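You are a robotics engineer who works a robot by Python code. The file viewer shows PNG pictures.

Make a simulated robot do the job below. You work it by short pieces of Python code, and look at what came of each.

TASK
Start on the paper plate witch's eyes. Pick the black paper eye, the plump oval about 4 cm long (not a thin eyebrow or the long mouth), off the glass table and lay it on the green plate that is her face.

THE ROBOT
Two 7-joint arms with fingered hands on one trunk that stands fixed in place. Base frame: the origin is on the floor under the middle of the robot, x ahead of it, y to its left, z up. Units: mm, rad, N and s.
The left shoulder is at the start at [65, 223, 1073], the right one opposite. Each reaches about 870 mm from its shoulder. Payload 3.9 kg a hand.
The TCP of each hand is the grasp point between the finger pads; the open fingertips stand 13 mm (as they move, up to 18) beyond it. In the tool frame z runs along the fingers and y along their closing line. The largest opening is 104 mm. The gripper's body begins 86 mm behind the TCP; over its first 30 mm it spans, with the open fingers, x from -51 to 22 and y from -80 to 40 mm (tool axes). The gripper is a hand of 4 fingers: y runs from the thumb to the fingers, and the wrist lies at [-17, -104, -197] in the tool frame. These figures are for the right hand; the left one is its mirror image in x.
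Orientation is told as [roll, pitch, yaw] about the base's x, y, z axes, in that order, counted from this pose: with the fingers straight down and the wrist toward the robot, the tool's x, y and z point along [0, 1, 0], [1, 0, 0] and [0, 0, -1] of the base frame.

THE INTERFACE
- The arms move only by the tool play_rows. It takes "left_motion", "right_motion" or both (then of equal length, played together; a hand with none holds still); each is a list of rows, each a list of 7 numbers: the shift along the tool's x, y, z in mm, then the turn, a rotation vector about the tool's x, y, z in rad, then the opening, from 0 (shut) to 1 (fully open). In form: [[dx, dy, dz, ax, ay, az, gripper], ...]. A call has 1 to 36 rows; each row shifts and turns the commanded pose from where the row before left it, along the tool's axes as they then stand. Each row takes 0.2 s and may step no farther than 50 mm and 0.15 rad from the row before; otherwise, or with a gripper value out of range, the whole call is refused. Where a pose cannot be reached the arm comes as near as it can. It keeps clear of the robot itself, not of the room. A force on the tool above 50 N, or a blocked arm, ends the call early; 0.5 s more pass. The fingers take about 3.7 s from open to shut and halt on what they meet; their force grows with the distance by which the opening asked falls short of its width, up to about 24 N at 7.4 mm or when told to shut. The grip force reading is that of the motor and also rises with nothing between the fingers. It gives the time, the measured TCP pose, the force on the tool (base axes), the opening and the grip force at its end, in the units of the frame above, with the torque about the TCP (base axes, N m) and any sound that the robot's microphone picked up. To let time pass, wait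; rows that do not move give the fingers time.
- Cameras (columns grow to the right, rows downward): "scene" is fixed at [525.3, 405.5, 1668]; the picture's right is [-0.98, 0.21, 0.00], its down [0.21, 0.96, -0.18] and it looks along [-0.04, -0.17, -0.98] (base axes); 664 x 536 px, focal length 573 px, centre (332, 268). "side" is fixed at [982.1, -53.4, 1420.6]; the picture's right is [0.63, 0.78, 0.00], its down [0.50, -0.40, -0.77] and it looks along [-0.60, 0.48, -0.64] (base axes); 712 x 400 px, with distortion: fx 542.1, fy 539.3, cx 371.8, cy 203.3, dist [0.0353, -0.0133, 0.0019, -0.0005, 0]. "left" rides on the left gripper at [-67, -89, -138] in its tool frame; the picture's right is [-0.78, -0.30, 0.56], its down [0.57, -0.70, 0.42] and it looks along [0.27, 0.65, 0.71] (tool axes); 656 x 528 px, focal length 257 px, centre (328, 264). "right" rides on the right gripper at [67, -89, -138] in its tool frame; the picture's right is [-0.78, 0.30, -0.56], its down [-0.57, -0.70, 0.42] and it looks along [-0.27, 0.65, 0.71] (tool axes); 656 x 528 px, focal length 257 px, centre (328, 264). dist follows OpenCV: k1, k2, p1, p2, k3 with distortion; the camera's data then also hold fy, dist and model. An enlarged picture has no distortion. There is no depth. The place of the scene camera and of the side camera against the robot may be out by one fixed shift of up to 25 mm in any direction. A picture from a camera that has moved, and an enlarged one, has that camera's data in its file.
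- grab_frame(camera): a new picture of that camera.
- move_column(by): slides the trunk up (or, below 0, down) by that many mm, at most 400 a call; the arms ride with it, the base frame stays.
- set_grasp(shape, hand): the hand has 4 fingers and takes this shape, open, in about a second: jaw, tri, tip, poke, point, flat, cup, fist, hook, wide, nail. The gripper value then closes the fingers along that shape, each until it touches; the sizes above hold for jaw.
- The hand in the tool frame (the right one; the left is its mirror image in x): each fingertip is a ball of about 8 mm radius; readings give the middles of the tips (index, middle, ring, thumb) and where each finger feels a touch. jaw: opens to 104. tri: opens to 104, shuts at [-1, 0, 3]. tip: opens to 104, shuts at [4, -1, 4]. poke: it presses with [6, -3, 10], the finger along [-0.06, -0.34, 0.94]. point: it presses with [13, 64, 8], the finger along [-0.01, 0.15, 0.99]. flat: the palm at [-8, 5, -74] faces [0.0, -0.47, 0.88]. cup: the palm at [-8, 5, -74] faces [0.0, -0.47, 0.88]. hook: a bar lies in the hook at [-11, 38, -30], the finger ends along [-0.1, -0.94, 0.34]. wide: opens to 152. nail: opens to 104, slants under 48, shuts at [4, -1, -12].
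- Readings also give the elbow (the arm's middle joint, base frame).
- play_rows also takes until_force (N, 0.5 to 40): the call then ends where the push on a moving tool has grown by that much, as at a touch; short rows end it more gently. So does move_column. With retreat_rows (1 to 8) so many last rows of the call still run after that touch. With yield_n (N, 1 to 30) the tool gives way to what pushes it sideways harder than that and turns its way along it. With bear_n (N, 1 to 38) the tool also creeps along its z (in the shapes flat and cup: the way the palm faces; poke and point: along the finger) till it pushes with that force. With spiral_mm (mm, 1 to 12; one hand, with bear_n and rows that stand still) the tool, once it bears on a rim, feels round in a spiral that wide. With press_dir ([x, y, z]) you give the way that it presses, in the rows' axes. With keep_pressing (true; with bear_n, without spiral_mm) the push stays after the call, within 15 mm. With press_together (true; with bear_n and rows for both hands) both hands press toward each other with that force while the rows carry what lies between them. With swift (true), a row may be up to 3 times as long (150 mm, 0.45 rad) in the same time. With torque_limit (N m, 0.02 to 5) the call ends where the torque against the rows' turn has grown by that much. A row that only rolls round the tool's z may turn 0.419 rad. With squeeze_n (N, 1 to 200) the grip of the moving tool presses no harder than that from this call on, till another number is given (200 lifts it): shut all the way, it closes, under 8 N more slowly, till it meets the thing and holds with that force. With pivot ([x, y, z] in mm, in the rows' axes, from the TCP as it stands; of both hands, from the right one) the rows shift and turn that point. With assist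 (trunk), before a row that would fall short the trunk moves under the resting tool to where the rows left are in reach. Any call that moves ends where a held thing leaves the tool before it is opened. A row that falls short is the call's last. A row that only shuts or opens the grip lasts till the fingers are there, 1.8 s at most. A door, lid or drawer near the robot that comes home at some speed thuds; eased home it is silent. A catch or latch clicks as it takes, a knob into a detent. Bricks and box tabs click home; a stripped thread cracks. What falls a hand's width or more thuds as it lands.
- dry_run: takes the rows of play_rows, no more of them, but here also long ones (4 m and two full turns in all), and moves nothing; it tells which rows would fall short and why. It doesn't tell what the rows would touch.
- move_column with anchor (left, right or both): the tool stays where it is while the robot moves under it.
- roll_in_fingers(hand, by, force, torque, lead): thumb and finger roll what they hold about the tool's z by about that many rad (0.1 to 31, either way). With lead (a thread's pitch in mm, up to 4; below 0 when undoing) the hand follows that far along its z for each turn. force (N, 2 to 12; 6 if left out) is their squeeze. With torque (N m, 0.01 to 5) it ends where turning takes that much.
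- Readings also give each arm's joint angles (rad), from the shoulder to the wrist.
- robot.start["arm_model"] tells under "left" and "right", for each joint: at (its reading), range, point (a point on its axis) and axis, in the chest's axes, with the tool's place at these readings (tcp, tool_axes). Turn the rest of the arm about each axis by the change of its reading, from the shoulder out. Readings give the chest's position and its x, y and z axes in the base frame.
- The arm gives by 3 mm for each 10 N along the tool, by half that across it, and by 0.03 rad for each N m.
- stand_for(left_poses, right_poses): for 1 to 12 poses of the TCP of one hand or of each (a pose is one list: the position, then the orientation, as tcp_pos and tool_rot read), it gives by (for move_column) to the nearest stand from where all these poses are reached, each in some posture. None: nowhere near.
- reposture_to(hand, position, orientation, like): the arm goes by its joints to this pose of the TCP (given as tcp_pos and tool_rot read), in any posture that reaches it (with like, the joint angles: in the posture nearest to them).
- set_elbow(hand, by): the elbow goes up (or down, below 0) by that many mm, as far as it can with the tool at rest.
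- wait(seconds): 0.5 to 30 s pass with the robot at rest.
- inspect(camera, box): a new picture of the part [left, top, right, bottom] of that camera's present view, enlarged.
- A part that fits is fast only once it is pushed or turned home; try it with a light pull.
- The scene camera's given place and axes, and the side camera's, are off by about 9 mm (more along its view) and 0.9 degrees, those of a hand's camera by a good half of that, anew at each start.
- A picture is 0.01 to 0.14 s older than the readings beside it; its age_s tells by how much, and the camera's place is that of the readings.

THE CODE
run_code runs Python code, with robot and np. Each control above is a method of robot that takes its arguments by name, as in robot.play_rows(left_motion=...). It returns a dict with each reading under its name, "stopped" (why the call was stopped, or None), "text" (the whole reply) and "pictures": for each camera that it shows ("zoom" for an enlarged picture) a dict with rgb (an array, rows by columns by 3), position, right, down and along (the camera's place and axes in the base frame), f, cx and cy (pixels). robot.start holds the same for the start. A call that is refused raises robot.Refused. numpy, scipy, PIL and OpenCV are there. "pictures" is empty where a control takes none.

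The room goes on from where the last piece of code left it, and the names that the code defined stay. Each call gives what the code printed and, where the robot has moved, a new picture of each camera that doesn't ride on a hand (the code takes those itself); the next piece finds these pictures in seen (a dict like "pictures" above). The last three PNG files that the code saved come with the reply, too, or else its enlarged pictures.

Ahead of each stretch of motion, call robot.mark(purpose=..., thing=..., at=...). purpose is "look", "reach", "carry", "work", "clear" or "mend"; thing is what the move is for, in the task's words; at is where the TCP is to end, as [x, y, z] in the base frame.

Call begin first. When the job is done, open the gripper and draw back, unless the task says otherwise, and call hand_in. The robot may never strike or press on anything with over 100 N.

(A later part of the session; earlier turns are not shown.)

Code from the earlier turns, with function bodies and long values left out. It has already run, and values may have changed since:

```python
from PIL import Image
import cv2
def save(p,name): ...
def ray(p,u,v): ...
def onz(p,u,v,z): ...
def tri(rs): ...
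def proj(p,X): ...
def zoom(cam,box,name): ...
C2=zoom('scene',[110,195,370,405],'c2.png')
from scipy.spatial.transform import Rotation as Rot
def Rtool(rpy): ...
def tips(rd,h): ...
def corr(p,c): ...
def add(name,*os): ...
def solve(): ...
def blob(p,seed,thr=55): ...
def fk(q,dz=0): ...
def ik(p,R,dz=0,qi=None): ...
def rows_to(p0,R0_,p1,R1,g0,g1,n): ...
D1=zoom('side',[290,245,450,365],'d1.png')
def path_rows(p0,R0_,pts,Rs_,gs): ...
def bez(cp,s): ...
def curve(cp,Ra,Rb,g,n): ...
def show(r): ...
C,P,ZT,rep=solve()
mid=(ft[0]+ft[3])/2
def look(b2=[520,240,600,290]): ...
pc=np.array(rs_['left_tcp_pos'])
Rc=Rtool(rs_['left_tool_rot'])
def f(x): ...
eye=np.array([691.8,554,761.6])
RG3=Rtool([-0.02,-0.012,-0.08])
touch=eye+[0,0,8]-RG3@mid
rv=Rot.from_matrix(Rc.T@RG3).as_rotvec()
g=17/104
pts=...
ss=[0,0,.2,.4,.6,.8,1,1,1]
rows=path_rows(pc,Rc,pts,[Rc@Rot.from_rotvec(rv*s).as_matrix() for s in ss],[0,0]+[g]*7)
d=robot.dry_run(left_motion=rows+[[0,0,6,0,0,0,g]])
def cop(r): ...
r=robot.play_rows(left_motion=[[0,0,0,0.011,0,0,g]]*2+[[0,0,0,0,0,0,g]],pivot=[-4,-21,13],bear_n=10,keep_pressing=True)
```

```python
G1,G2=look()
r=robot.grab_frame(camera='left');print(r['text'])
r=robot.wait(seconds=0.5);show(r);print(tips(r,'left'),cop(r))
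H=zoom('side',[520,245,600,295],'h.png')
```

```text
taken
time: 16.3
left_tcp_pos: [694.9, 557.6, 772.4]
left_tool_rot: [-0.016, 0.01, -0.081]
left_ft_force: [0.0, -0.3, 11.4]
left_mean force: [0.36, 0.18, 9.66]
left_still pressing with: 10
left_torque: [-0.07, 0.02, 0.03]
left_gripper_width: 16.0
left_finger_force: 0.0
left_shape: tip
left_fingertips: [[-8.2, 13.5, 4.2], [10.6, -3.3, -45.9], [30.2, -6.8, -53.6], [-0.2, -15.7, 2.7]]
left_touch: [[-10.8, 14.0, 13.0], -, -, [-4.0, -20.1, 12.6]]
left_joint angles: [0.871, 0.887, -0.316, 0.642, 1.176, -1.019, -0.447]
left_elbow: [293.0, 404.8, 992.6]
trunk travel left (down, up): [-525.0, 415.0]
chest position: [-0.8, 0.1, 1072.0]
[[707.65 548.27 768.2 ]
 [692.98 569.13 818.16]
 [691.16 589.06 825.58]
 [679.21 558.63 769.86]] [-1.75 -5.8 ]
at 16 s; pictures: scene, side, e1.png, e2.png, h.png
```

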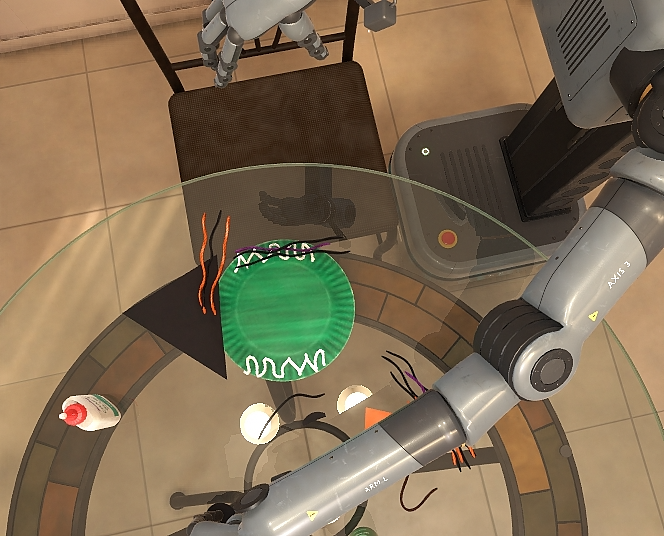

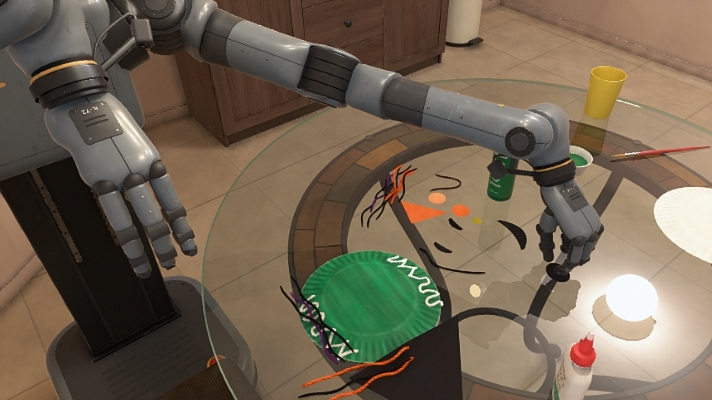

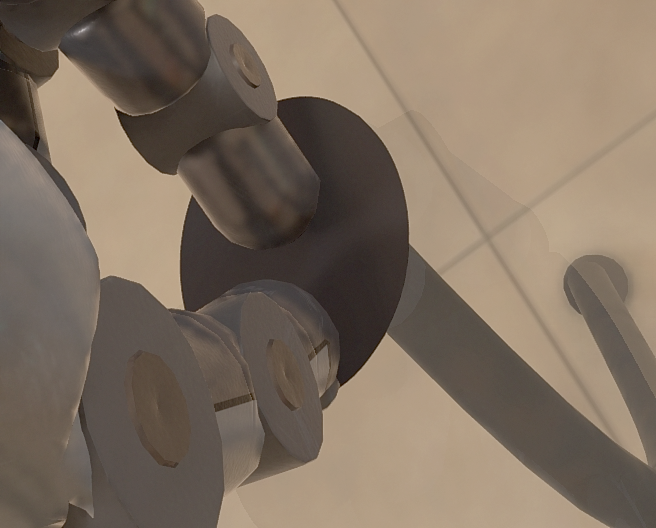

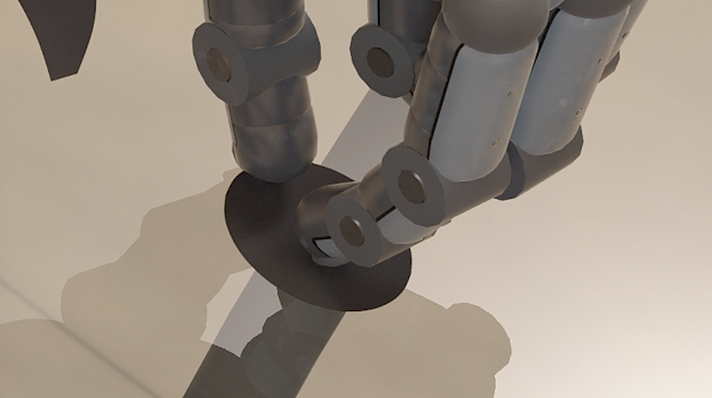

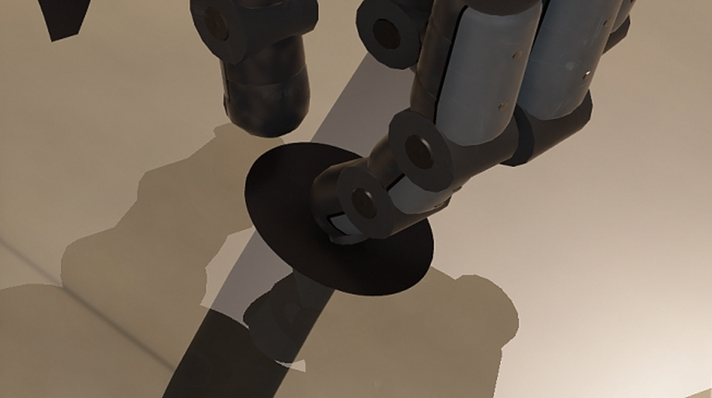

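```python
rs_=r
pc=np.array(rs_['left_tcp_pos']);Rc=Rtool(rs_['left_tool_rot'])
W=np.array([onz(corr(H,C['side']),u,v,761.6) for u,v in [(355,154),(330,145),(300,142),(270,149),(251,167),(245,193),(253,223),(275,255),(310,280),(345,293),(380,295),(412,286),(430,265),(433,240),(427,218)]])
el=cv2.fitEllipse(W[:,:2].astype(np.float32));print(el)
for roll,yaw in [(-0.016,-0.08),(-0.016,0),(-0.016,0.06),(-0.016,0.12)]:
    Rn=Rtool([roll,0.01,yaw]);tg=np.array([*el[0],769.5])-Rn@np.array([-4,-2.5,3.5])
    q,e=ik(tg,Rn,0,np.array(rs_['left_joint angles']));print(roll,yaw,tg,q,round(e,1))
G1,G2=look()
```

```text
((705.5327758789062, 551.1544799804688), (36.19700622558594, 43.196502685546875), 65.0225830078125)
-0.016 -0.08 [708.38 554.99 772.91] [ 1.09  0.88 -0.74  0.36  1.55 -0.93 -0.56] 0.2
-0.016 0 [708.07 555.21 772.91] [ 0.92  0.86 -0.35  0.59  1.12 -0.98 -0.35] 0.0
-0.016 0.06 [707.82 555.35 772.91] [ 0.87  0.87 -0.35  0.67  1.07 -0.97 -0.23] 0.0
-0.016 0.12 [707.56 555.48 772.91] [ 0.84  0.87 -0.34  0.73  1.01 -0.97 -0.12] 0.0
at 16 s; pictures: e1.png, e2.png
```

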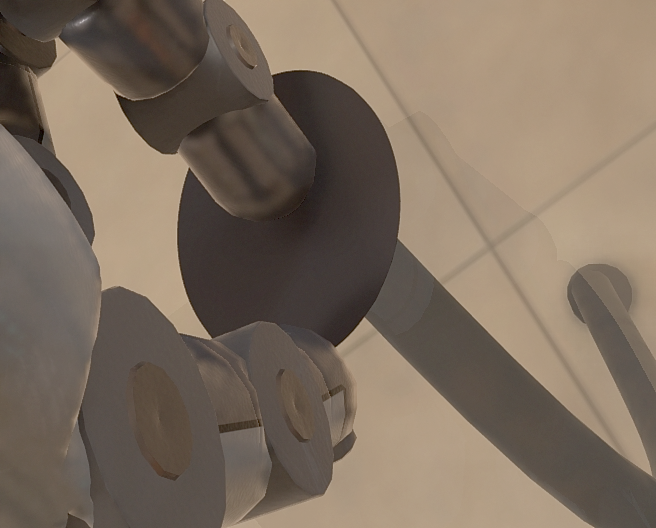

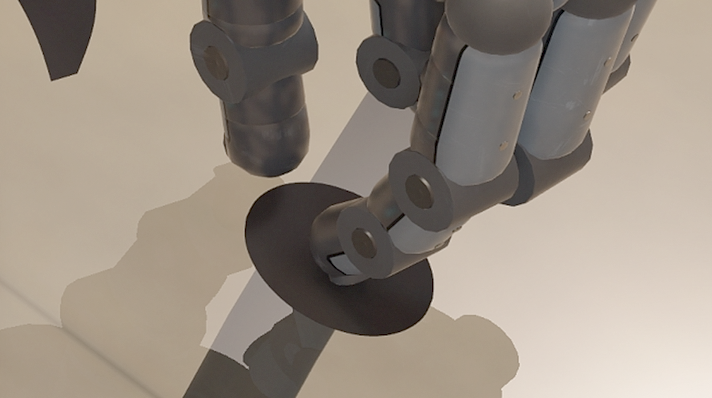

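```python
eye=np.array([705.3,550.8,761.6])
RG4=Rtool([-0.016,0.012,0.03])
touch=np.array([eye[0],eye[1],769.5])-RG4@np.array([-3.5,-1.7,3.5]);print(touch)
rv=Rot.from_matrix(Rc.T@RG4).as_rotvec()
g0=g;g=28/104
pts=[pc+[0,0,1],pc+[0,0,5]]+[bez([pc+[0,0,5],pc+[0,0,9],touch+[0,0,9],touch+[0,0,4]],(i+1)/4) for i in range(4)]+[touch+[0,0,2],touch+[0,0,1]]
ss=[0,0,.25,.5,.75,1,1,1]
rows=path_rows(pc-[0,0,3.3],Rc,pts,[Rc@Rot.from_rotvec(rv*s).as_matrix() for s in ss],[g0,g0]+[g]*6)
d=robot.dry_run(left_motion=rows+[[0,0,6,0,0,0,g]]);assert 'every row' in d['text'],d['text']
robot.mark(purpose='mend',thing='black paper eye',at=touch.tolist())
r=robot.play_rows(left_motion=rows);show(r);print(tips(r,'left'))
G1,G2=look()
```

```text
[706.93 554.41 772.92]
time: 18.5
left_tcp_pos: [705.8, 555.2, 774.1]
left_tool_rot: [-0.019, 0.013, 0.027]
left_ft_force: [0.0, -0.3, 4.6]
left_torque: [-0.03, -0.1, 0.0]
left_gripper_width: 27.6
left_finger_force: 0.0
left_shape: tip
left_fingertips: [[-9.1, 20.3, 4.4], [10.6, -3.3, -45.9], [30.2, -6.8, -53.6], [0.2, -23.6, 3.4]]
left_touch: [[-12.3, 21.4, 12.9], -, -, -]
left_joint angles: [0.881, 0.866, -0.34, 0.648, 1.094, -0.983, -0.286]
left_elbow: [295.4, 399.1, 991.3]
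left joints allow a turn about the tool's z of: [0.0, -1.222]
trunk travel left (down, up): [-525.0, 415.0]
chest position: [0.2, 0.1, 1072.5]
[[726.28 546.57 769.61]
 [702.79 566.59 819.83]
 [698.85 586.24 827.2 ]
 [682.16 554.7  771.  ]]
at 18 s; pictures: scene, side, e1.png, e2.png
```

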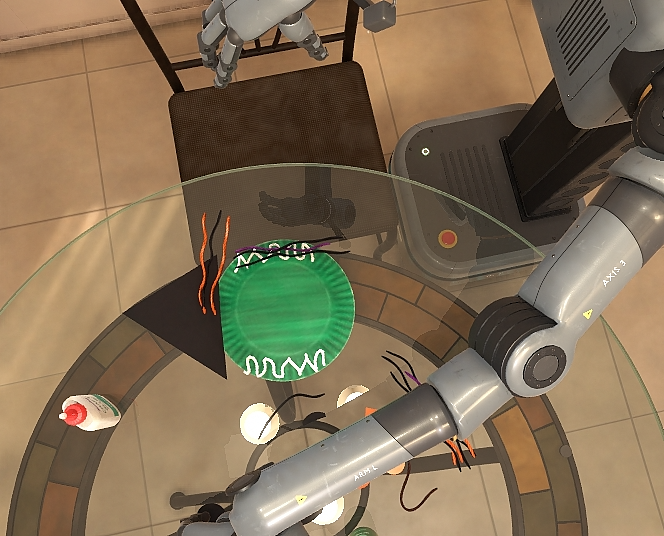

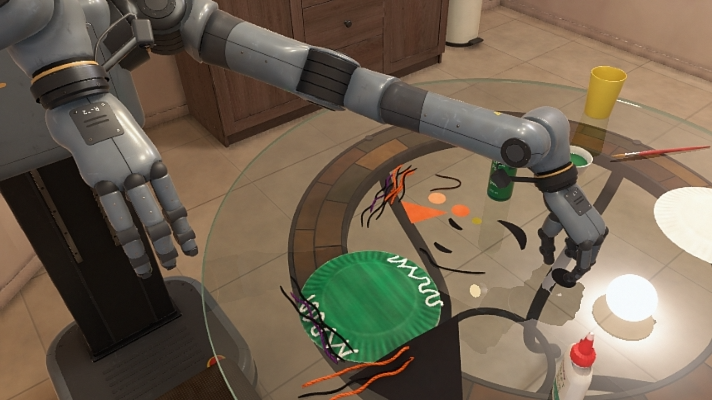

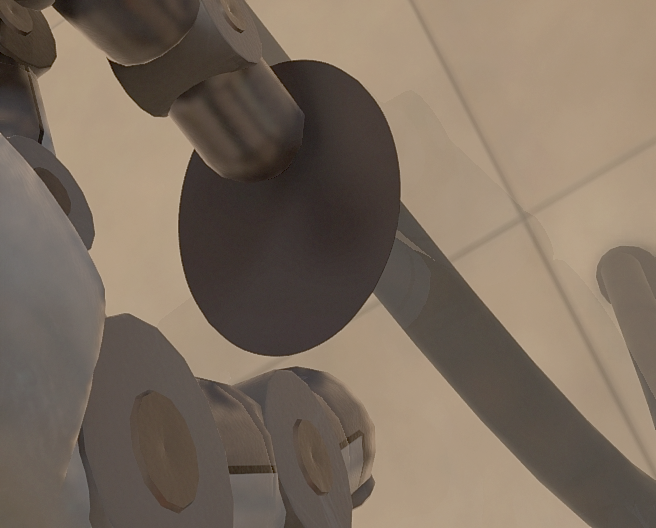

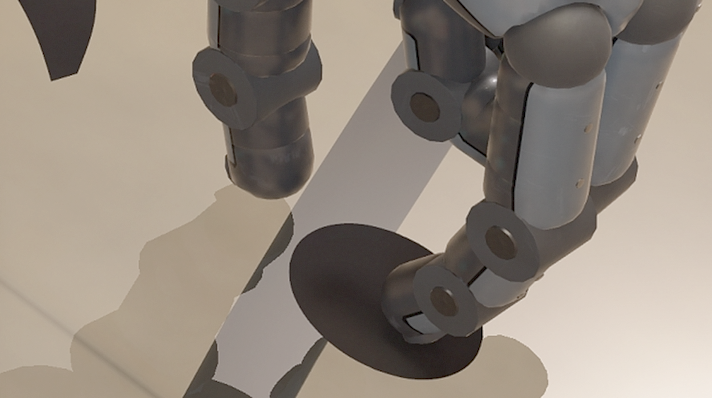

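```python
def fit_eye(p,cam,uvs,z=761.6):
    W=np.array([onz(corr(p,C[cam]),u,v,z) for u,v in uvs]);return cv2.fitEllipse(W[:,:2].astype(np.float32))
print(fit_eye(G2,'side',[(430,250),(395,231),(350,223),(315,231),(294,250),(290,275),(300,308),(330,345),(370,370),(420,379),(460,371),(480,348),(482,328)]))
pc=np.array(r['left_tcp_pos']);Rc=Rtool(r['left_tool_rot'])
D=np.array([-30,-12,0.])
pts=[pc+D*s for s in (0.1,0.35,0.65,0.9,1.0,1.0)]+[pc+D+[0,0,h] for h in (4,9,14,16)]
rows=path_rows(pc,Rc,pts,[Rc]*len(pts),[g]*len(pts))
robot.mark(purpose='mend',thing='black paper eye',at=(pc+D+[0,0,13]).tolist())
r=robot.play_rows(left_motion=rows);show(r);print(tips(r,'left'))
G1,G2=look()
```

```text
((718.8533325195312, 548.9425048828125), (36.296783447265625, 43.24813461303711), 65.83830261230469)
time: 20.8
left_tcp_pos: [676.2, 544.5, 785.7]
left_tool_rot: [-0.018, 0.014, 0.026]
left_ft_force: [-0.2, -0.5, -0.2]
left_torque: [-0.01, 0.0, 0.02]
left_gripper_width: 27.6
left_finger_force: 0.1
left_shape: tip
left_fingertips: [[-9.1, 20.3, 4.4], [10.6, -3.3, -45.9], [30.2, -6.8, -53.6], [0.2, -23.6, 3.4]]
left_joint angles: [0.637, 0.969, -0.255, 1.047, 1.058, -1.056, -0.091]
left_elbow: [245.4, 437.3, 967.0]
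left joints allow a turn about the tool's z of: [0.349, -1.571]
trunk travel left (down, up): [-525.0, 415.0]
chest position: [0.4, 0.8, 1072.2]
[[696.67 535.85 781.18]
 [673.24 555.85 831.44]
 [669.34 575.49 838.84]
 [652.56 544.02 782.63]]
at 21 s; pictures: scene, side, e1.png, e2.png
```

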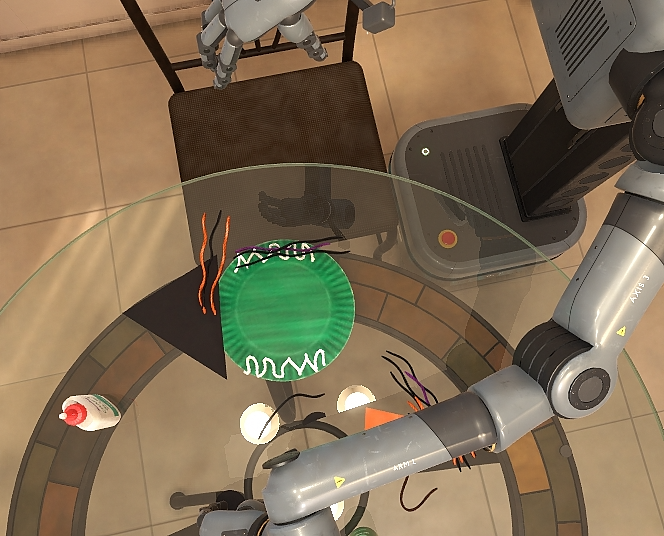

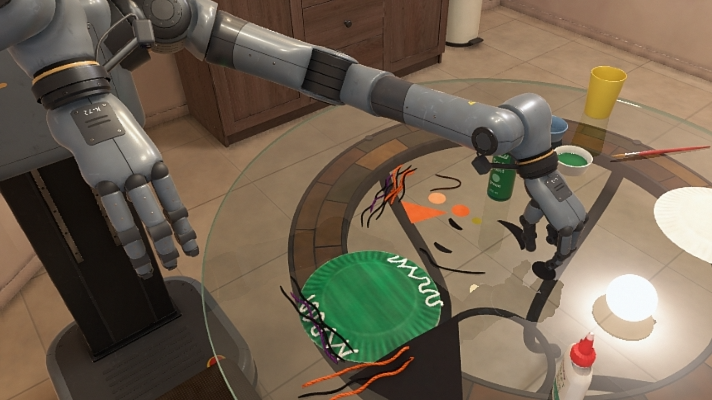

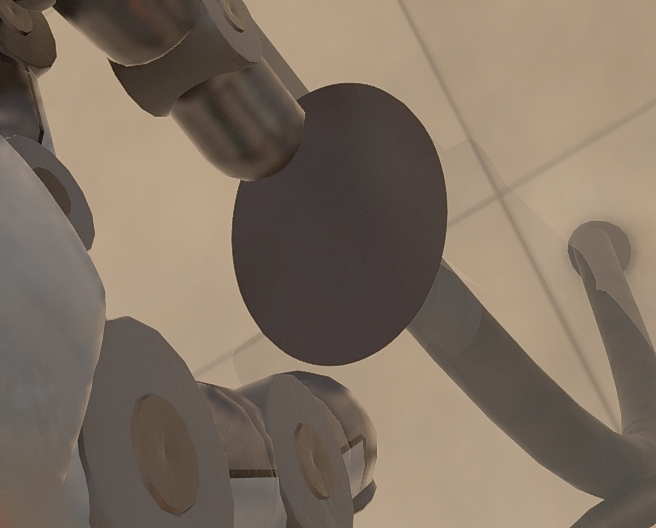

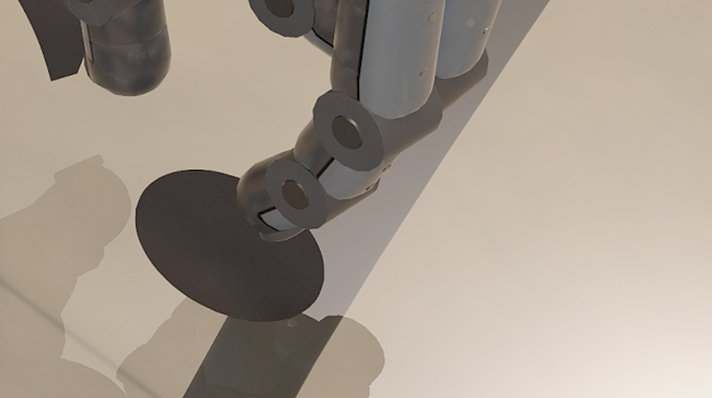

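```python
e1=fit_eye(G2,'side',[(238,177),(200,169),(165,174),(142,191),(135,217),(144,250),(172,286),(210,310),(260,322),(300,314),(321,292),(324,268),(311,234)])
e2=fit_eye(G1,'left',[(300,97),(345,83),(385,91),(420,120),(441,163),(447,210),(441,262),(415,320),(375,356),(330,366),(285,352),(250,316),(232,245),(240,185)])
print(e1,e2)
ec=(np.array(e1[0])+np.array(e2[0]))/2
pc=np.array(r['left_tcp_pos']);Rc=Rtool(r['left_tool_rot'])
RG4=Rtool([-0.016,0.004,-0.14])
touch=np.array([*ec,770])-RG4@np.array([-3.5,-1.7,3.7]);print(touch)
rv=Rot.from_matrix(Rc.T@RG4).as_rotvec()
pts=[bez([pc,touch+[0,0,13],touch+[0,0,5]],s) for s in (.15,.4,.7,1)]+[touch+[0,0,3],touch+[0,0,2]]
ss=[.2,.5,.8,1,1,1]
rows=path_rows(pc,Rc,pts,[Rc@Rot.from_rotvec(rv*s).as_matrix() for s in ss],[g]*6)
d=robot.dry_run(left_motion=rows+[[0,0,9,0,0,0,g]]);assert 'every row' in d['text'],d['text']
robot.mark(purpose='reach',thing='black paper eye',at=touch.tolist())
r=robot.play_rows(left_motion=rows);print(r['left_tcp_pos'],r['left_tool_rot'])
r=robot.play_rows(left_motion=[[0,0,0,0,0,0,g]]*5,bear_n=9);show(r);print(tips(r,'left'),cop(r))
G1,G2=look([510,240,590,290])
```

```text
((688.9867553710938, 536.6465454101562), (35.87968826293945, 43.651546478271484), 69.59497833251953) ((690.4431762695312, 537.794921875), (36.220375061035156, 43.70015335083008), 72.054931640625)
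[691.91 540.51 773.64]
[691.0, 539.4, 775.6] [-0.012, 0.006, -0.133]
time: 23.4
left_tcp_pos: [691.5, 538.8, 772.2]
left_tool_rot: [-0.013, 0.004, -0.135]
left_ft_force: [-0.6, 1.5, 7.9]
left_mean force: [-0.23, 0.39, 5.16]
left_torque: [-0.06, 0.09, 0.0]
left_gripper_width: 28.5
left_finger_force: 0.1
left_shape: tip
left_fingertips: [[-9.1, 20.3, 4.4], [10.6, -3.3, -45.9], [30.2, -6.8, -53.6], [0.2, -23.6, 3.4]]
left_touch: [[-12.6, 21.0, 12.7], -, -, [-4.3, -26.4, 13.4]]
left_joint angles: [0.78, 0.902, -0.281, 0.806, 1.169, -1.045, -0.412]
left_elbow: [273.4, 417.4, 980.6]
left joints allow a turn about the tool's z of: [0.175, -1.571]
trunk travel left (down, up): [-525.0, 415.0]
chest position: [-0.9, -0.6, 1072.7]
[[710.37 527.   767.84]
 [689.92 550.31 817.97]
 [689.13 570.3  825.43]
 [668.12 542.13 768.89]] [-10.41 -10.06]
at 23 s; pictures: scene, side, e1.png, e2.png
```

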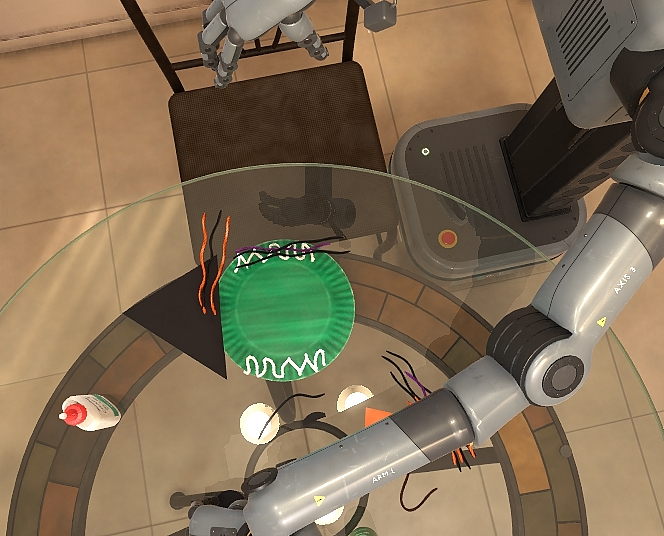

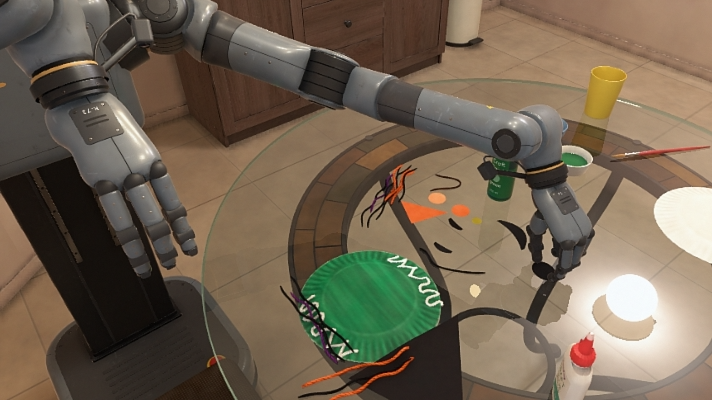

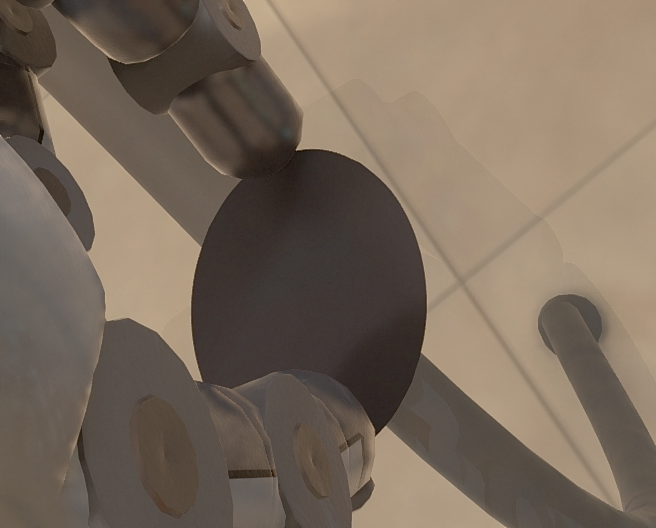

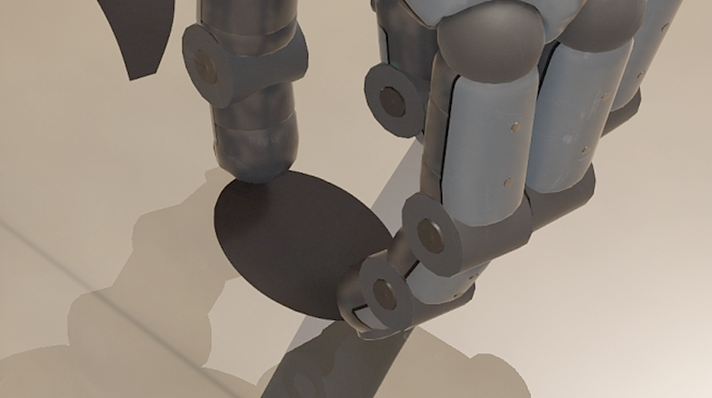

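```python
r=robot.play_rows(left_motion=[[0,0,0,0.004,0,0,g],[0,0,0,0,0,0,g],[0,0,0,0,0,0,0],[0,0,0,0,0,0,0]],bear_n=10,squeeze_n=8);show(r);print(tips(r,'left'),cop(r))
G1,G2=look([510,240,590,290])
```

```text
time: 26.3
left_tcp_pos: [691.2, 537.7, 774.9]
left_tool_rot: [-0.014, 0.006, -0.135]
left_ft_force: [-1.2, -0.7, 10.2]
left_mean force: [-1.02, -0.47, 10.19]
left_torque: [-0.06, 0.12, 0.01]
left_gripper_width: 0.0
left_finger_force: 7.9
left_shape: tip
left_fingertips: [[-7.5, 3.6, 4.1], [11.1, -2.5, -53.8], [30.3, -6.5, -61.8], [-0.6, -8.9, 4.2]]
left_touch: [-, -, -, [-2.8, -13.3, 13.9]]
left_joint angles: [0.78, 0.902, -0.283, 0.808, 1.168, -1.049, -0.408]
left_elbow: [276.4, 417.0, 978.6]
left joints allow a turn about the tool's z of: [0.175, -1.571]
trunk travel left (down, up): [-525.0, 415.0]
chest position: [-1.3, -1.0, 1072.7]
[[693.73 529.73 770.88]
 [690.64 549.74 828.55]
 [689.32 569.4  836.31]
 [682.27 538.25 770.76]] [-10.24  -4.99]
at 27 s; pictures: scene, side, e1.png, e2.png
```

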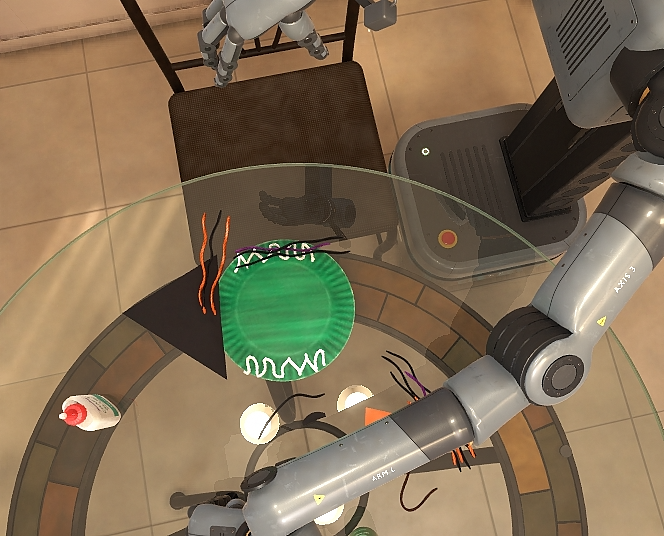

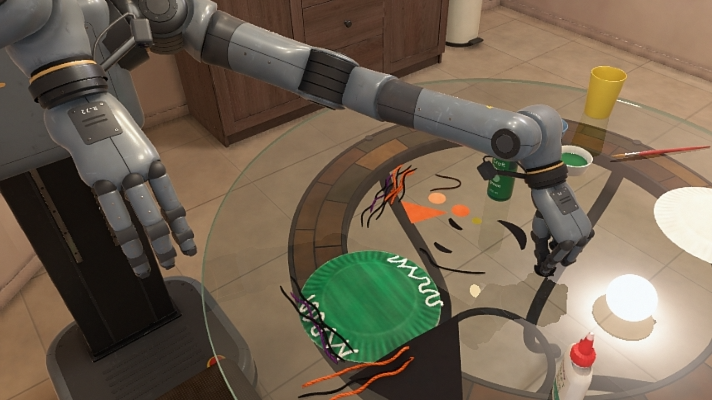

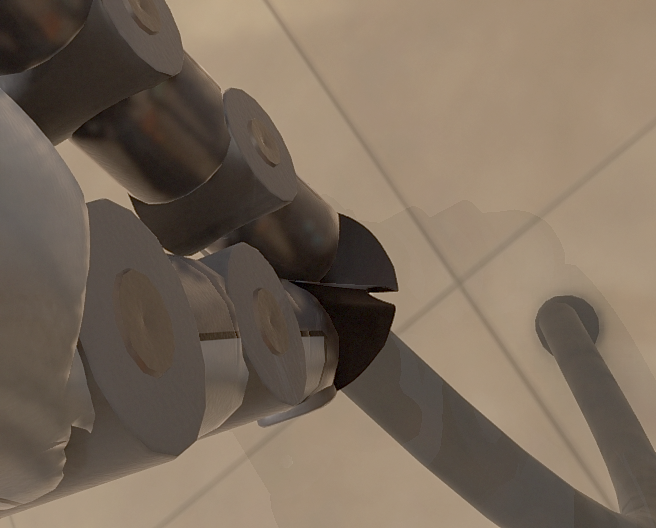

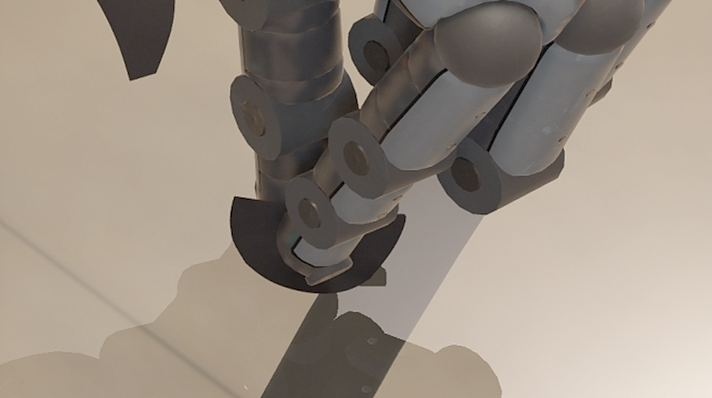

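```python
pc=np.array(r['left_tcp_pos']);Rc=Rtool(r['left_tool_rot'])
pts=[pc+[0,0,h] for h in (4,10,18,28,40,50)]
robot.mark(purpose='carry',thing='black paper eye',at=[592,305,792])
r=robot.play_rows(left_motion=path_rows(pc,Rc,pts,[Rc]*6,[0]*6));show(r)
G1,G2=look([510,215,600,290])
# plate's inner ring, for its height
ra=[(205,158),(225,105),(275,70),(345,56),(415,66),(470,100),(504,160),(495,225),(440,275),(350,298),(270,283),(215,230)]
for z in (765,770,775,780):
    print(z,fit_eye(D1,'side',ra,z),fit_eye(C2,'scene',[(322,290),(566,290),(444,171),(444,409),(357,207),(531,207),(358,374),(530,374)],z))
```

```text
time: 28.4
left_tcp_pos: [690.3, 538.8, 817.6]
left_tool_rot: [-0.014, 0.006, -0.133]
left_ft_force: [0.3, 0.2, 0.3]
left_torque: [-0.03, 0.02, -0.02]
left_gripper_width: 0.0
left_finger_force: 8.3
left_shape: tip
left_fingertips: [[-7.5, 3.6, 4.1], [11.1, -2.2, -56.8], [29.8, -4.7, -64.5], [0.8, -9.0, 3.5]]
left_joint angles: [0.782, 0.956, -0.258, 0.908, 1.159, -1.129, -0.342]
left_elbow: [270.3, 426.5, 989.6]
left joints allow a turn about the tool's z of: [0.175, -1.745]
trunk travel left (down, up): [-525.0, 415.0]
chest position: [0.7, 0.1, 1073.0]
765 ((552.6430053710938, 278.96435546875), (143.78318786621094, 147.73880004882812), 68.57245635986328) ((559.0913696289062, 274.0430908203125), (143.5797576904297, 147.08616638183594), 60.59953689575195)
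770 ((555.937255859375, 276.4081115722656), (142.6961669921875, 146.6219024658203), 68.57244110107422) ((558.85595703125, 274.69189453125), (142.7631378173828, 146.24960327148438), 60.599769592285156)
775 ((559.2315063476562, 273.8518371582031), (141.60914611816406, 145.50498962402344), 68.57276153564453) ((558.6204833984375, 275.3406982421875), (141.94651794433594, 145.41305541992188), 60.5993766784668)
780 ((562.5256958007812, 271.29559326171875), (140.5221710205078, 144.3880615234375), 68.57273864746094) ((558.385009765625, 275.989501953125), (141.12989807128906, 144.57644653320312), 60.59941864013672)
at 28 s; pictures: scene, side, e1.png, e2.png
```

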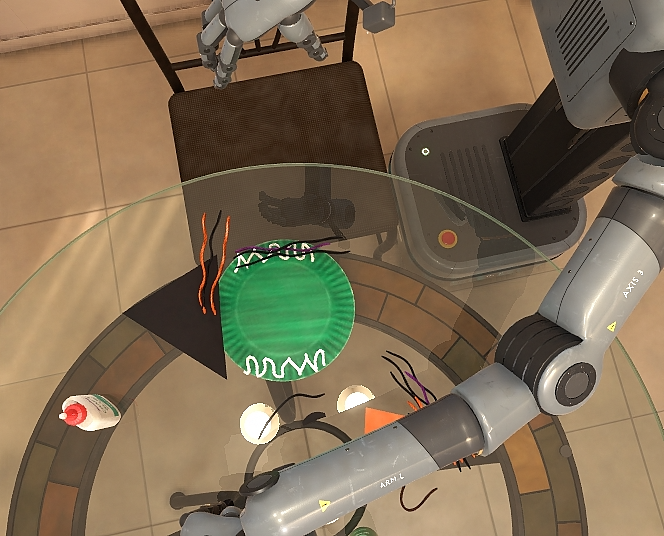

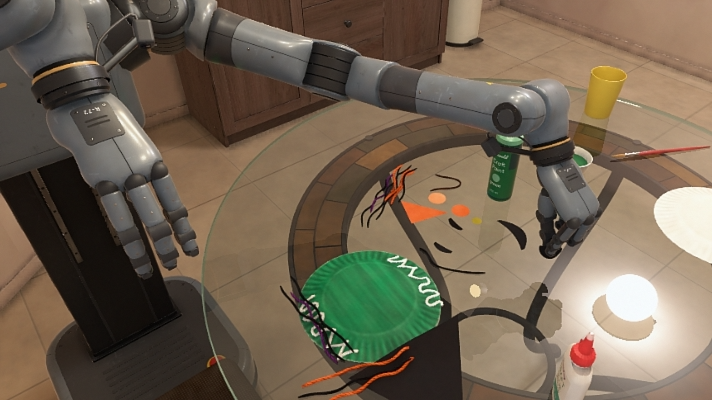

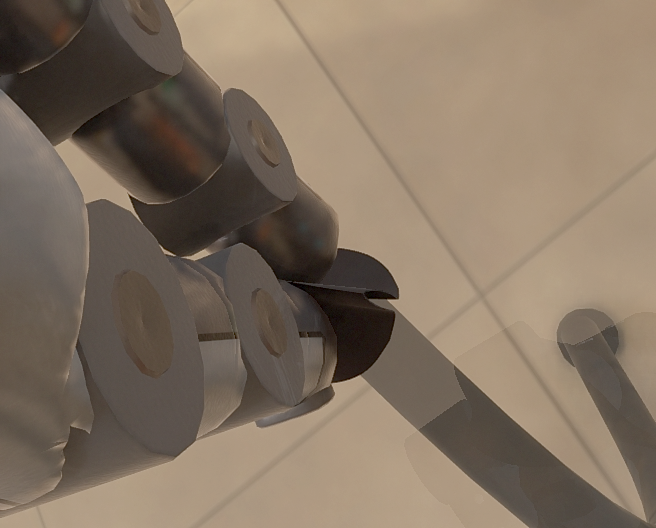

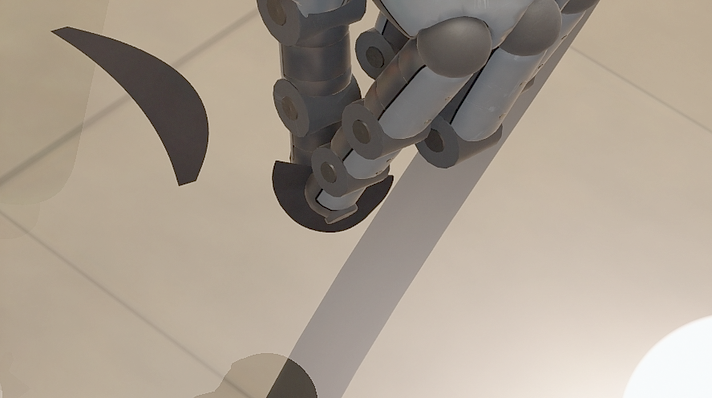

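```python
pc=np.array(r['left_tcp_pos']);Rc=Rtool(r['left_tool_rot'])
tg=np.array([588,301,797.])
rows=curve([pc,pc+[-20,-50,25],tg+[10,25,45],tg],Rc,Rc,0,13)
d=robot.dry_run(left_motion=rows+[[0,0,12,0,0,0,0]]);assert 'every row' in d['text'],d['text']
robot.mark(purpose='carry',thing='black paper eye',at=[588,301,789])
r=robot.play_rows(left_motion=rows);show(r)
G1,G2=look([340,270,450,345])
L2=robot.grab_frame(camera='left')['pictures']['left'];save(L2,'l.png')
```

```text
time: 31.2
left_tcp_pos: [587.2, 301.0, 798.1]
left_tool_rot: [-0.017, 0.014, -0.133]
left_ft_force: [0.8, -0.1, -0.4]
left_torque: [0.0, 0.0, 0.04]
left_gripper_width: 0.0
left_finger_force: 7.7
left_shape: tip
left_fingertips: [[-7.5, 3.6, 4.1], [11.1, -2.2, -56.8], [29.8, -4.7, -64.5], [0.8, -9.0, 3.5]]
left_joint angles: [0.272, 0.948, -0.29, 1.972, 0.761, -1.234, 0.475]
left_elbow: [166.4, 448.7, 911.9]
left joints allow a turn about the tool's z of: [3.316, -1.396]
trunk travel left (down, up): [-525.0, 415.0]
chest position: [0.7, 0.3, 1072.7]
at 31 s; pictures: scene, side, e1.png, e2.png, l.png
```

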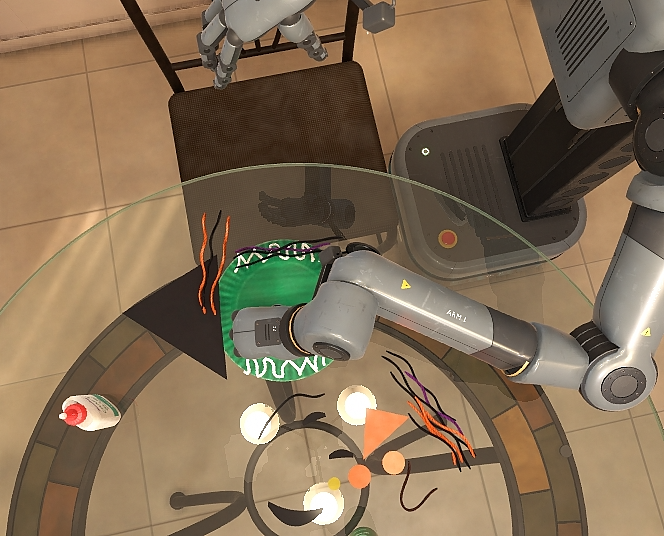

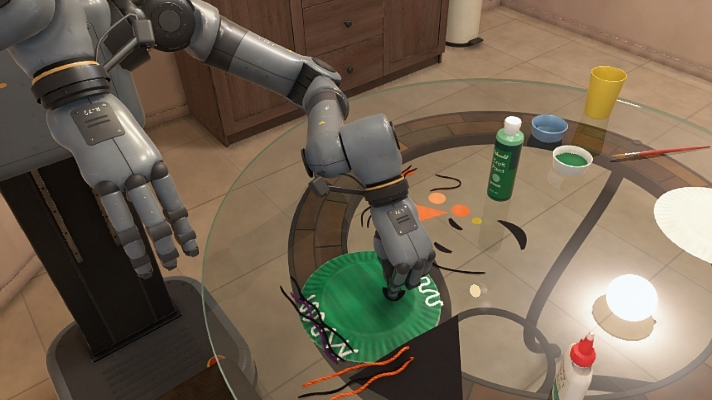

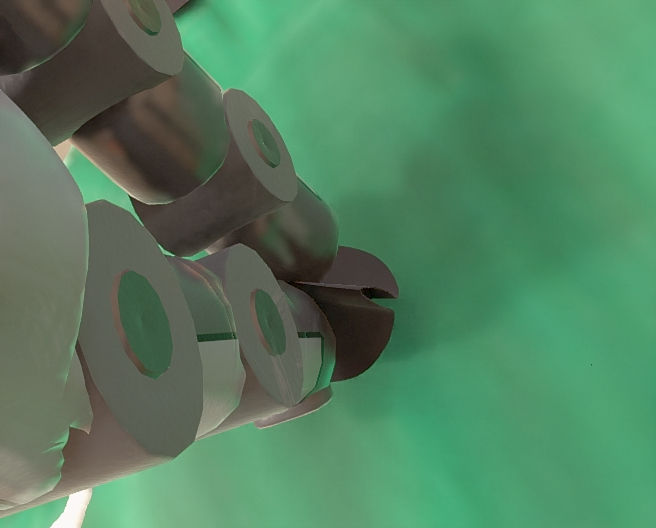

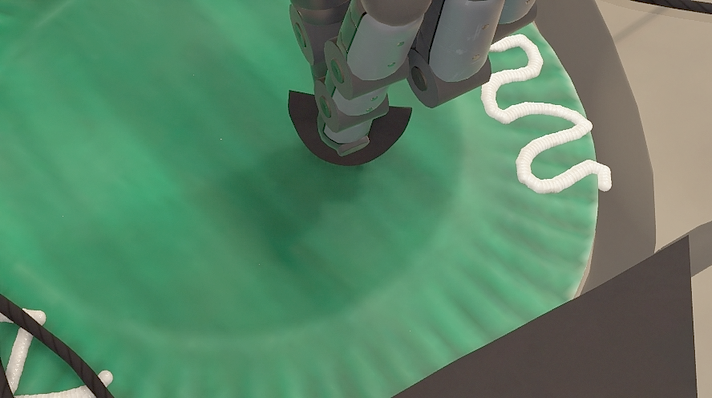

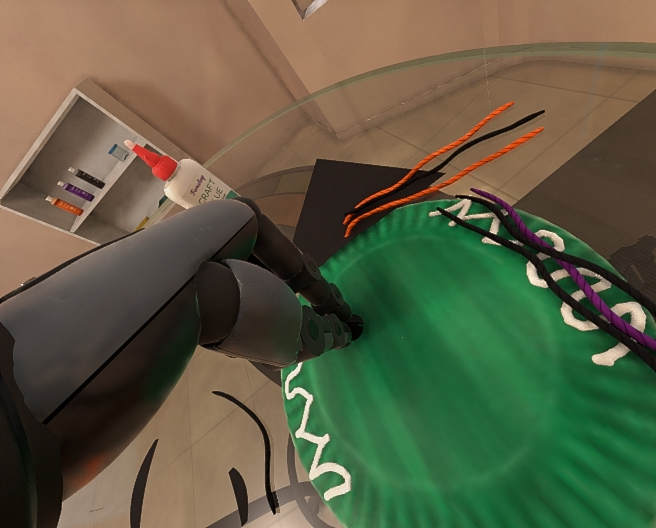

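```python
rb=[(345,268),(380,243),(420,234),(470,245),(520,282),(555,340),(555,405),(520,462),(460,490),(400,484),(350,445),(322,390)]
for z in (765,770,773,776,780): print(z,fit_eye(L2,'left',rb,z))
print(tri([ray(corr(G1,C['left']),591,365),ray(corr(G2,C['side']),221,139)]))
print(tri([ray(corr(G1,C['left']),398,298),ray(corr(G2,C['side']),289,105)]))
o,d=ray(corr(G2,C['side']),345,165)
for z in (778,781,784):print(Rc.T@(o+d*(z-o[2])/d[2]-np.array(r['left_tcp_pos'])))
```

```text
765 ((562.1747436523438, 274.003173828125), (144.67665100097656, 154.53797912597656), 72.93038940429688)
770 ((560.3753662109375, 273.312255859375), (140.38392639160156, 149.9526824951172), 72.93040466308594)
773 ((559.2957153320312, 272.8976745605469), (137.80833435058594, 147.2015380859375), 72.93031311035156)
776 ((558.216064453125, 272.4831237792969), (135.2327117919922, 144.45034790039062), 72.93035888671875)
780 ((556.7765502929688, 271.9303894042969), (131.79859924316406, 140.78211975097656), 72.930419921875)
(array([559.59, 274.99, 773.72]), [0.1, 0.1])
(array([574.  , 287.52, 791.84]), [0.9, 0.9])
[-5.62  6.02 20.14]
[-7.04  8.04 17.15]
[-8.46 10.05 14.16]
at 31 s; pictures: none, as the robot has not moved
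```

```python
pc=np.array(r['left_tcp_pos']);Rc=Rtool(r['left_tool_rot'])
pts=[pc-[0,0,h] for h in (3,6,8)]
r=robot.play_rows(left_motion=path_rows(pc,Rc,pts,[Rc]*3,[0]*3),until_force=2.5);print(r['left_tcp_pos'],r['left_ft_force'],r['stopped'])
robot.mark(purpose='clear',thing='black paper eye',at=list(map(float,r['left_tcp_pos'])))
g=38/104
r=robot.play_rows(left_motion=[[0,0,0,0,0,0,g]]);show(r)
G1,G2=look([340,270,450,345])
```

```text
[588.5, 300.2, 789.7] [0.1, 0.1, 0.8] None
time: 33.3
left_tcp_pos: [588.5, 300.3, 789.9]
left_tool_rot: [-0.017, 0.015, -0.133]
left_ft_force: [0.0, -1.0, 0.3]
left_mean force: [0.01, 0.05, 0.02]
left_torque: [0.02, -0.02, -0.04]
left_gripper_width: 37.3
left_finger_force: 0.0
left_shape: tip
left_fingertips: [[-8.8, 25.5, 3.8], [10.8, -2.7, -46.1], [29.5, -7.2, -54.9], [0.7, -28.1, 3.8]]
left_joint angles: [0.265, 0.941, -0.298, 1.962, 0.75, -1.216, 0.471]
left_elbow: [163.1, 447.6, 913.2]
left joints allow a turn about the tool's z of: [3.316, -1.396]
trunk travel left (down, up): [-525.0, 415.0]
chest position: [0.8, 0.2, 1072.7]
at 33 s; pictures: scene, side, e1.png, e2.png
```

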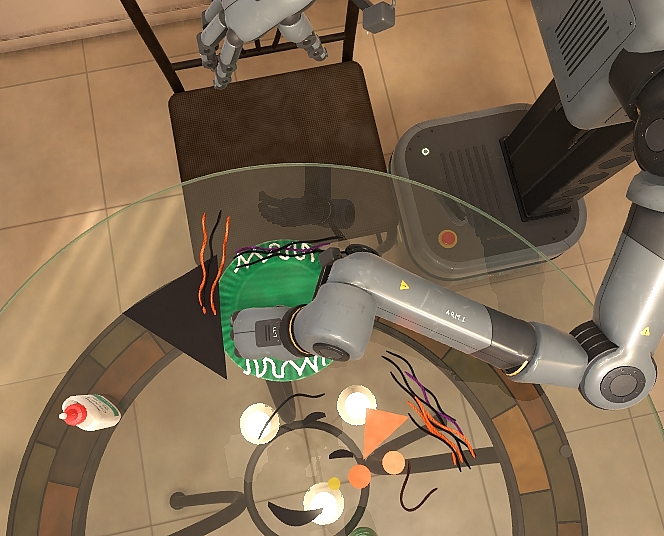

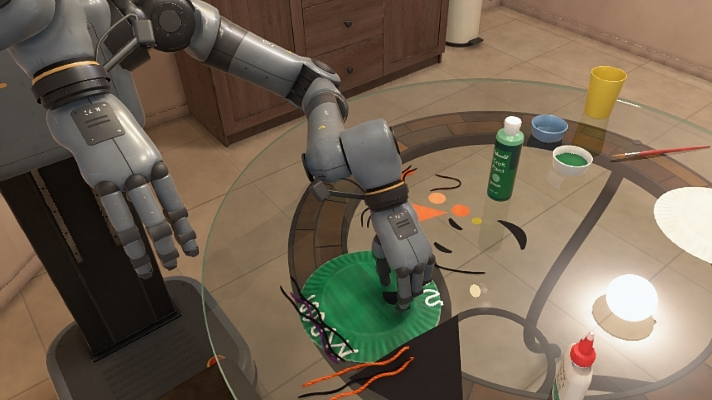

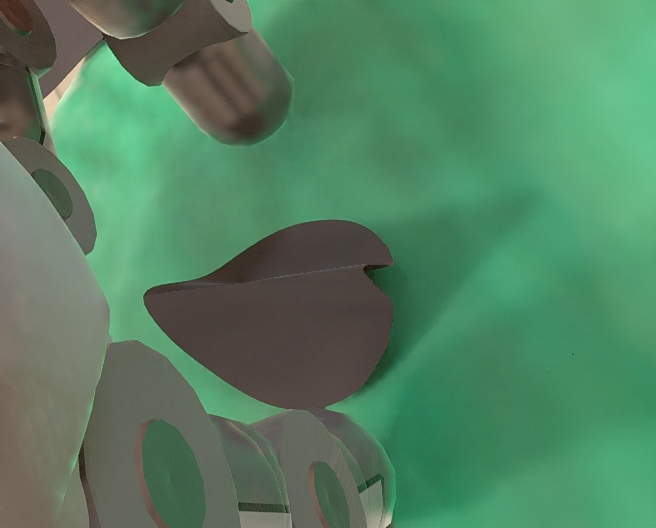

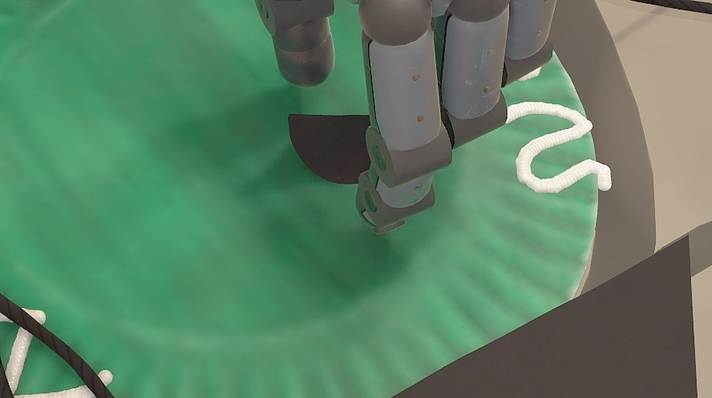

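```python
G1,G2=look([360,275,430,320])
G2o=None
qa=corr(G1,C['left'])
for uv in [(345,219),(320,409),(394,264)]: print(uv,onz(qa,*uv,773.7))
for z in (784,787,790,793):
    a=onz(qa,363,268,z);b=onz(qa,144,296,z);print(z,a,b,np.linalg.norm(a-b),proj(corr(G2,C['side']),a))
print(tips(r,'left'))
```

```text
(345, 219) [594.27 290.1  773.7 ]
(320, 409) [574.89 306.65 773.7 ]
(394, 264) [584.25 287.73 773.7 ]
784 [581.04 288.91 784.  ] [599.19 317.67 784.  ] 34.010947352339 [271.67 184.11]
787 [579.39 288.11 787.  ] [597.16 316.27 787.  ] 33.29339432921789 [262.16 169.26]
790 [577.75 287.32 790.  ] [595.12 314.87 790.  ] 32.575841306096954 [252.63 154.36]
793 [576.1  286.53 793.  ] [593.09 313.48 793.  ] 31.858288282975966 [243.05 139.41]
[[612.54 288.14 785.87]
 [588.04 312.05 835.85]
 [586.21 331.31 844.39]
 [560.68 304.66 786.51]]
at 33 s; pictures: e1.png, e2.png
```

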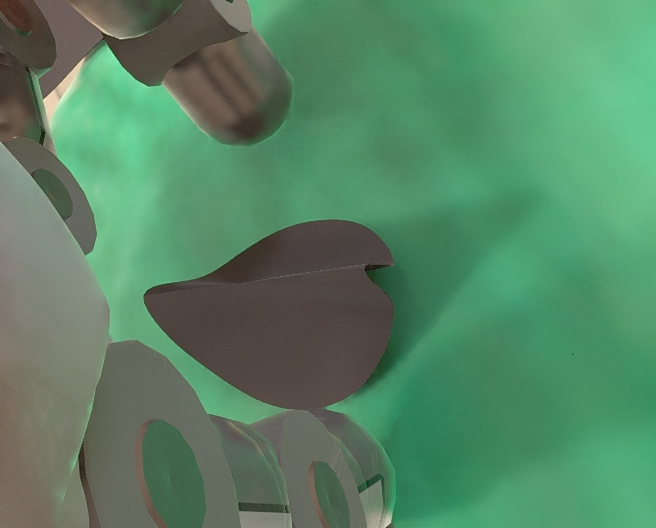

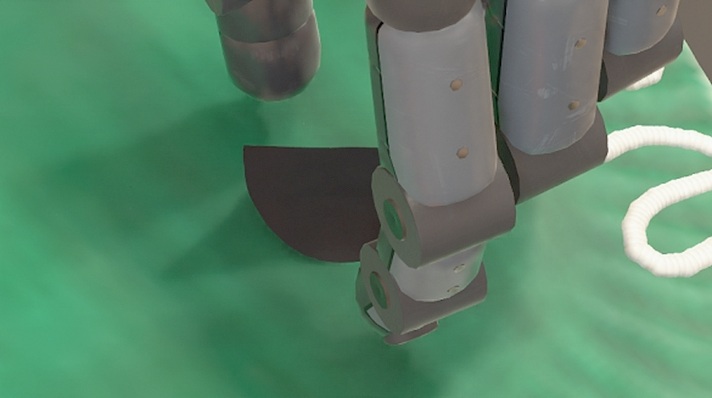

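```python
qb=corr(G2,C['side'])
a=tri([ray(qa,363,268),ray(qb,244,146)]);print(a);a=a[0]
o,d=ray(qa,144,296);o2,d2=ray(qb,244,146);_,d3=ray(qb,377,148);n=np.cross(d2,d3)
b=o+d*((o2-o)@n)/(d@n);print(b,np.linalg.norm(b-a),'foot',onz(qb,335,262,773.7))
u=(b-a)/np.linalg.norm(b-a);rc=a+u*17.5;print(rc,u)
pc=np.array(r['left_tcp_pos']);Rc=Rtool(r['left_tool_rot'])
RP=Rtool([-0.016,0.07,-0.35]);it=np.array(r['left_fingertips'][0])
tg=rc+[0,0,8+5]-RP@(it+[0,0.7,0]);print(tg)
rv=Rot.from_matrix(Rc.T@RP).as_rotvec()
pts=[pc+[0,0,7],pc+[0,0,17]]+[bez([pc+[0,0,17],pc+[0,0,34],tg+[0,0,8],tg],s) for s in(.2,.4,.6,.8,1)]
ss=[0,0,.15,.4,.7,.9,1]
robot.mark(purpose='mend',thing='black paper eye',at=tg.tolist())
r=robot.play_rows(left_motion=path_rows(pc,Rc,pts,[Rc@Rot.from_rotvec(rv*s).as_matrix() for s in ss],[g]*7));show(r);print(tips(r,'left'))
def look2():
    out=[]
    for cam,b,nm in[('left',[295,250,405,345],'e1.png'),('side',[360,275,430,320],'e2.png')]:
        p=robot.inspect(camera=cam,box=b)['pictures']['zoom'];out.append(p)
        Image.fromarray((255*(np.asarray(p['rgb'])/255.)**0.6).astype(np.uint8)).save(nm)
    return out
G1,G2=look2()
```

```text
(array([576.61, 286.58, 791.9 ]), [0.2, 0.2])
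[596.83 316.05 787.48] 36.012099617416894 foot [594.62 291.92 773.7 ]
[586.43 300.9  789.75] [ 0.56  0.82 -0.12]
[565.16 318.1  808.23]
time: 35.1
left_tcp_pos: [564.1, 320.6, 807.2]
left_tool_rot: [-0.014, 0.061, -0.351]
left_ft_force: [0.4, -0.1, -0.1]
left_torque: [0.02, 0.02, 0.01]
left_gripper_width: 37.3
left_finger_force: 0.1
left_shape: tip
left_fingertips: [[-8.8, 25.5, 3.8], [10.8, -2.7, -46.1], [29.5, -7.2, -54.9], [0.7, -28.1, 3.8]]
left_joint angles: [0.232, 1.033, -0.195, 1.986, 1.012, -1.243, 0.199]
left_elbow: [153.6, 464.5, 932.9]
left joints allow a turn about the tool's z of: [3.142, -2.618]
trunk travel left (down, up): [-525.0, 415.0]
chest position: [0.8, 0.3, 1072.6]
[[584.75 303.61 801.98]
 [568.13 331.31 853.22]
 [570.88 350.35 862.02]
 [537.77 330.93 805.11]]
at 35 s; pictures: scene, side, e1.png, e2.png
```

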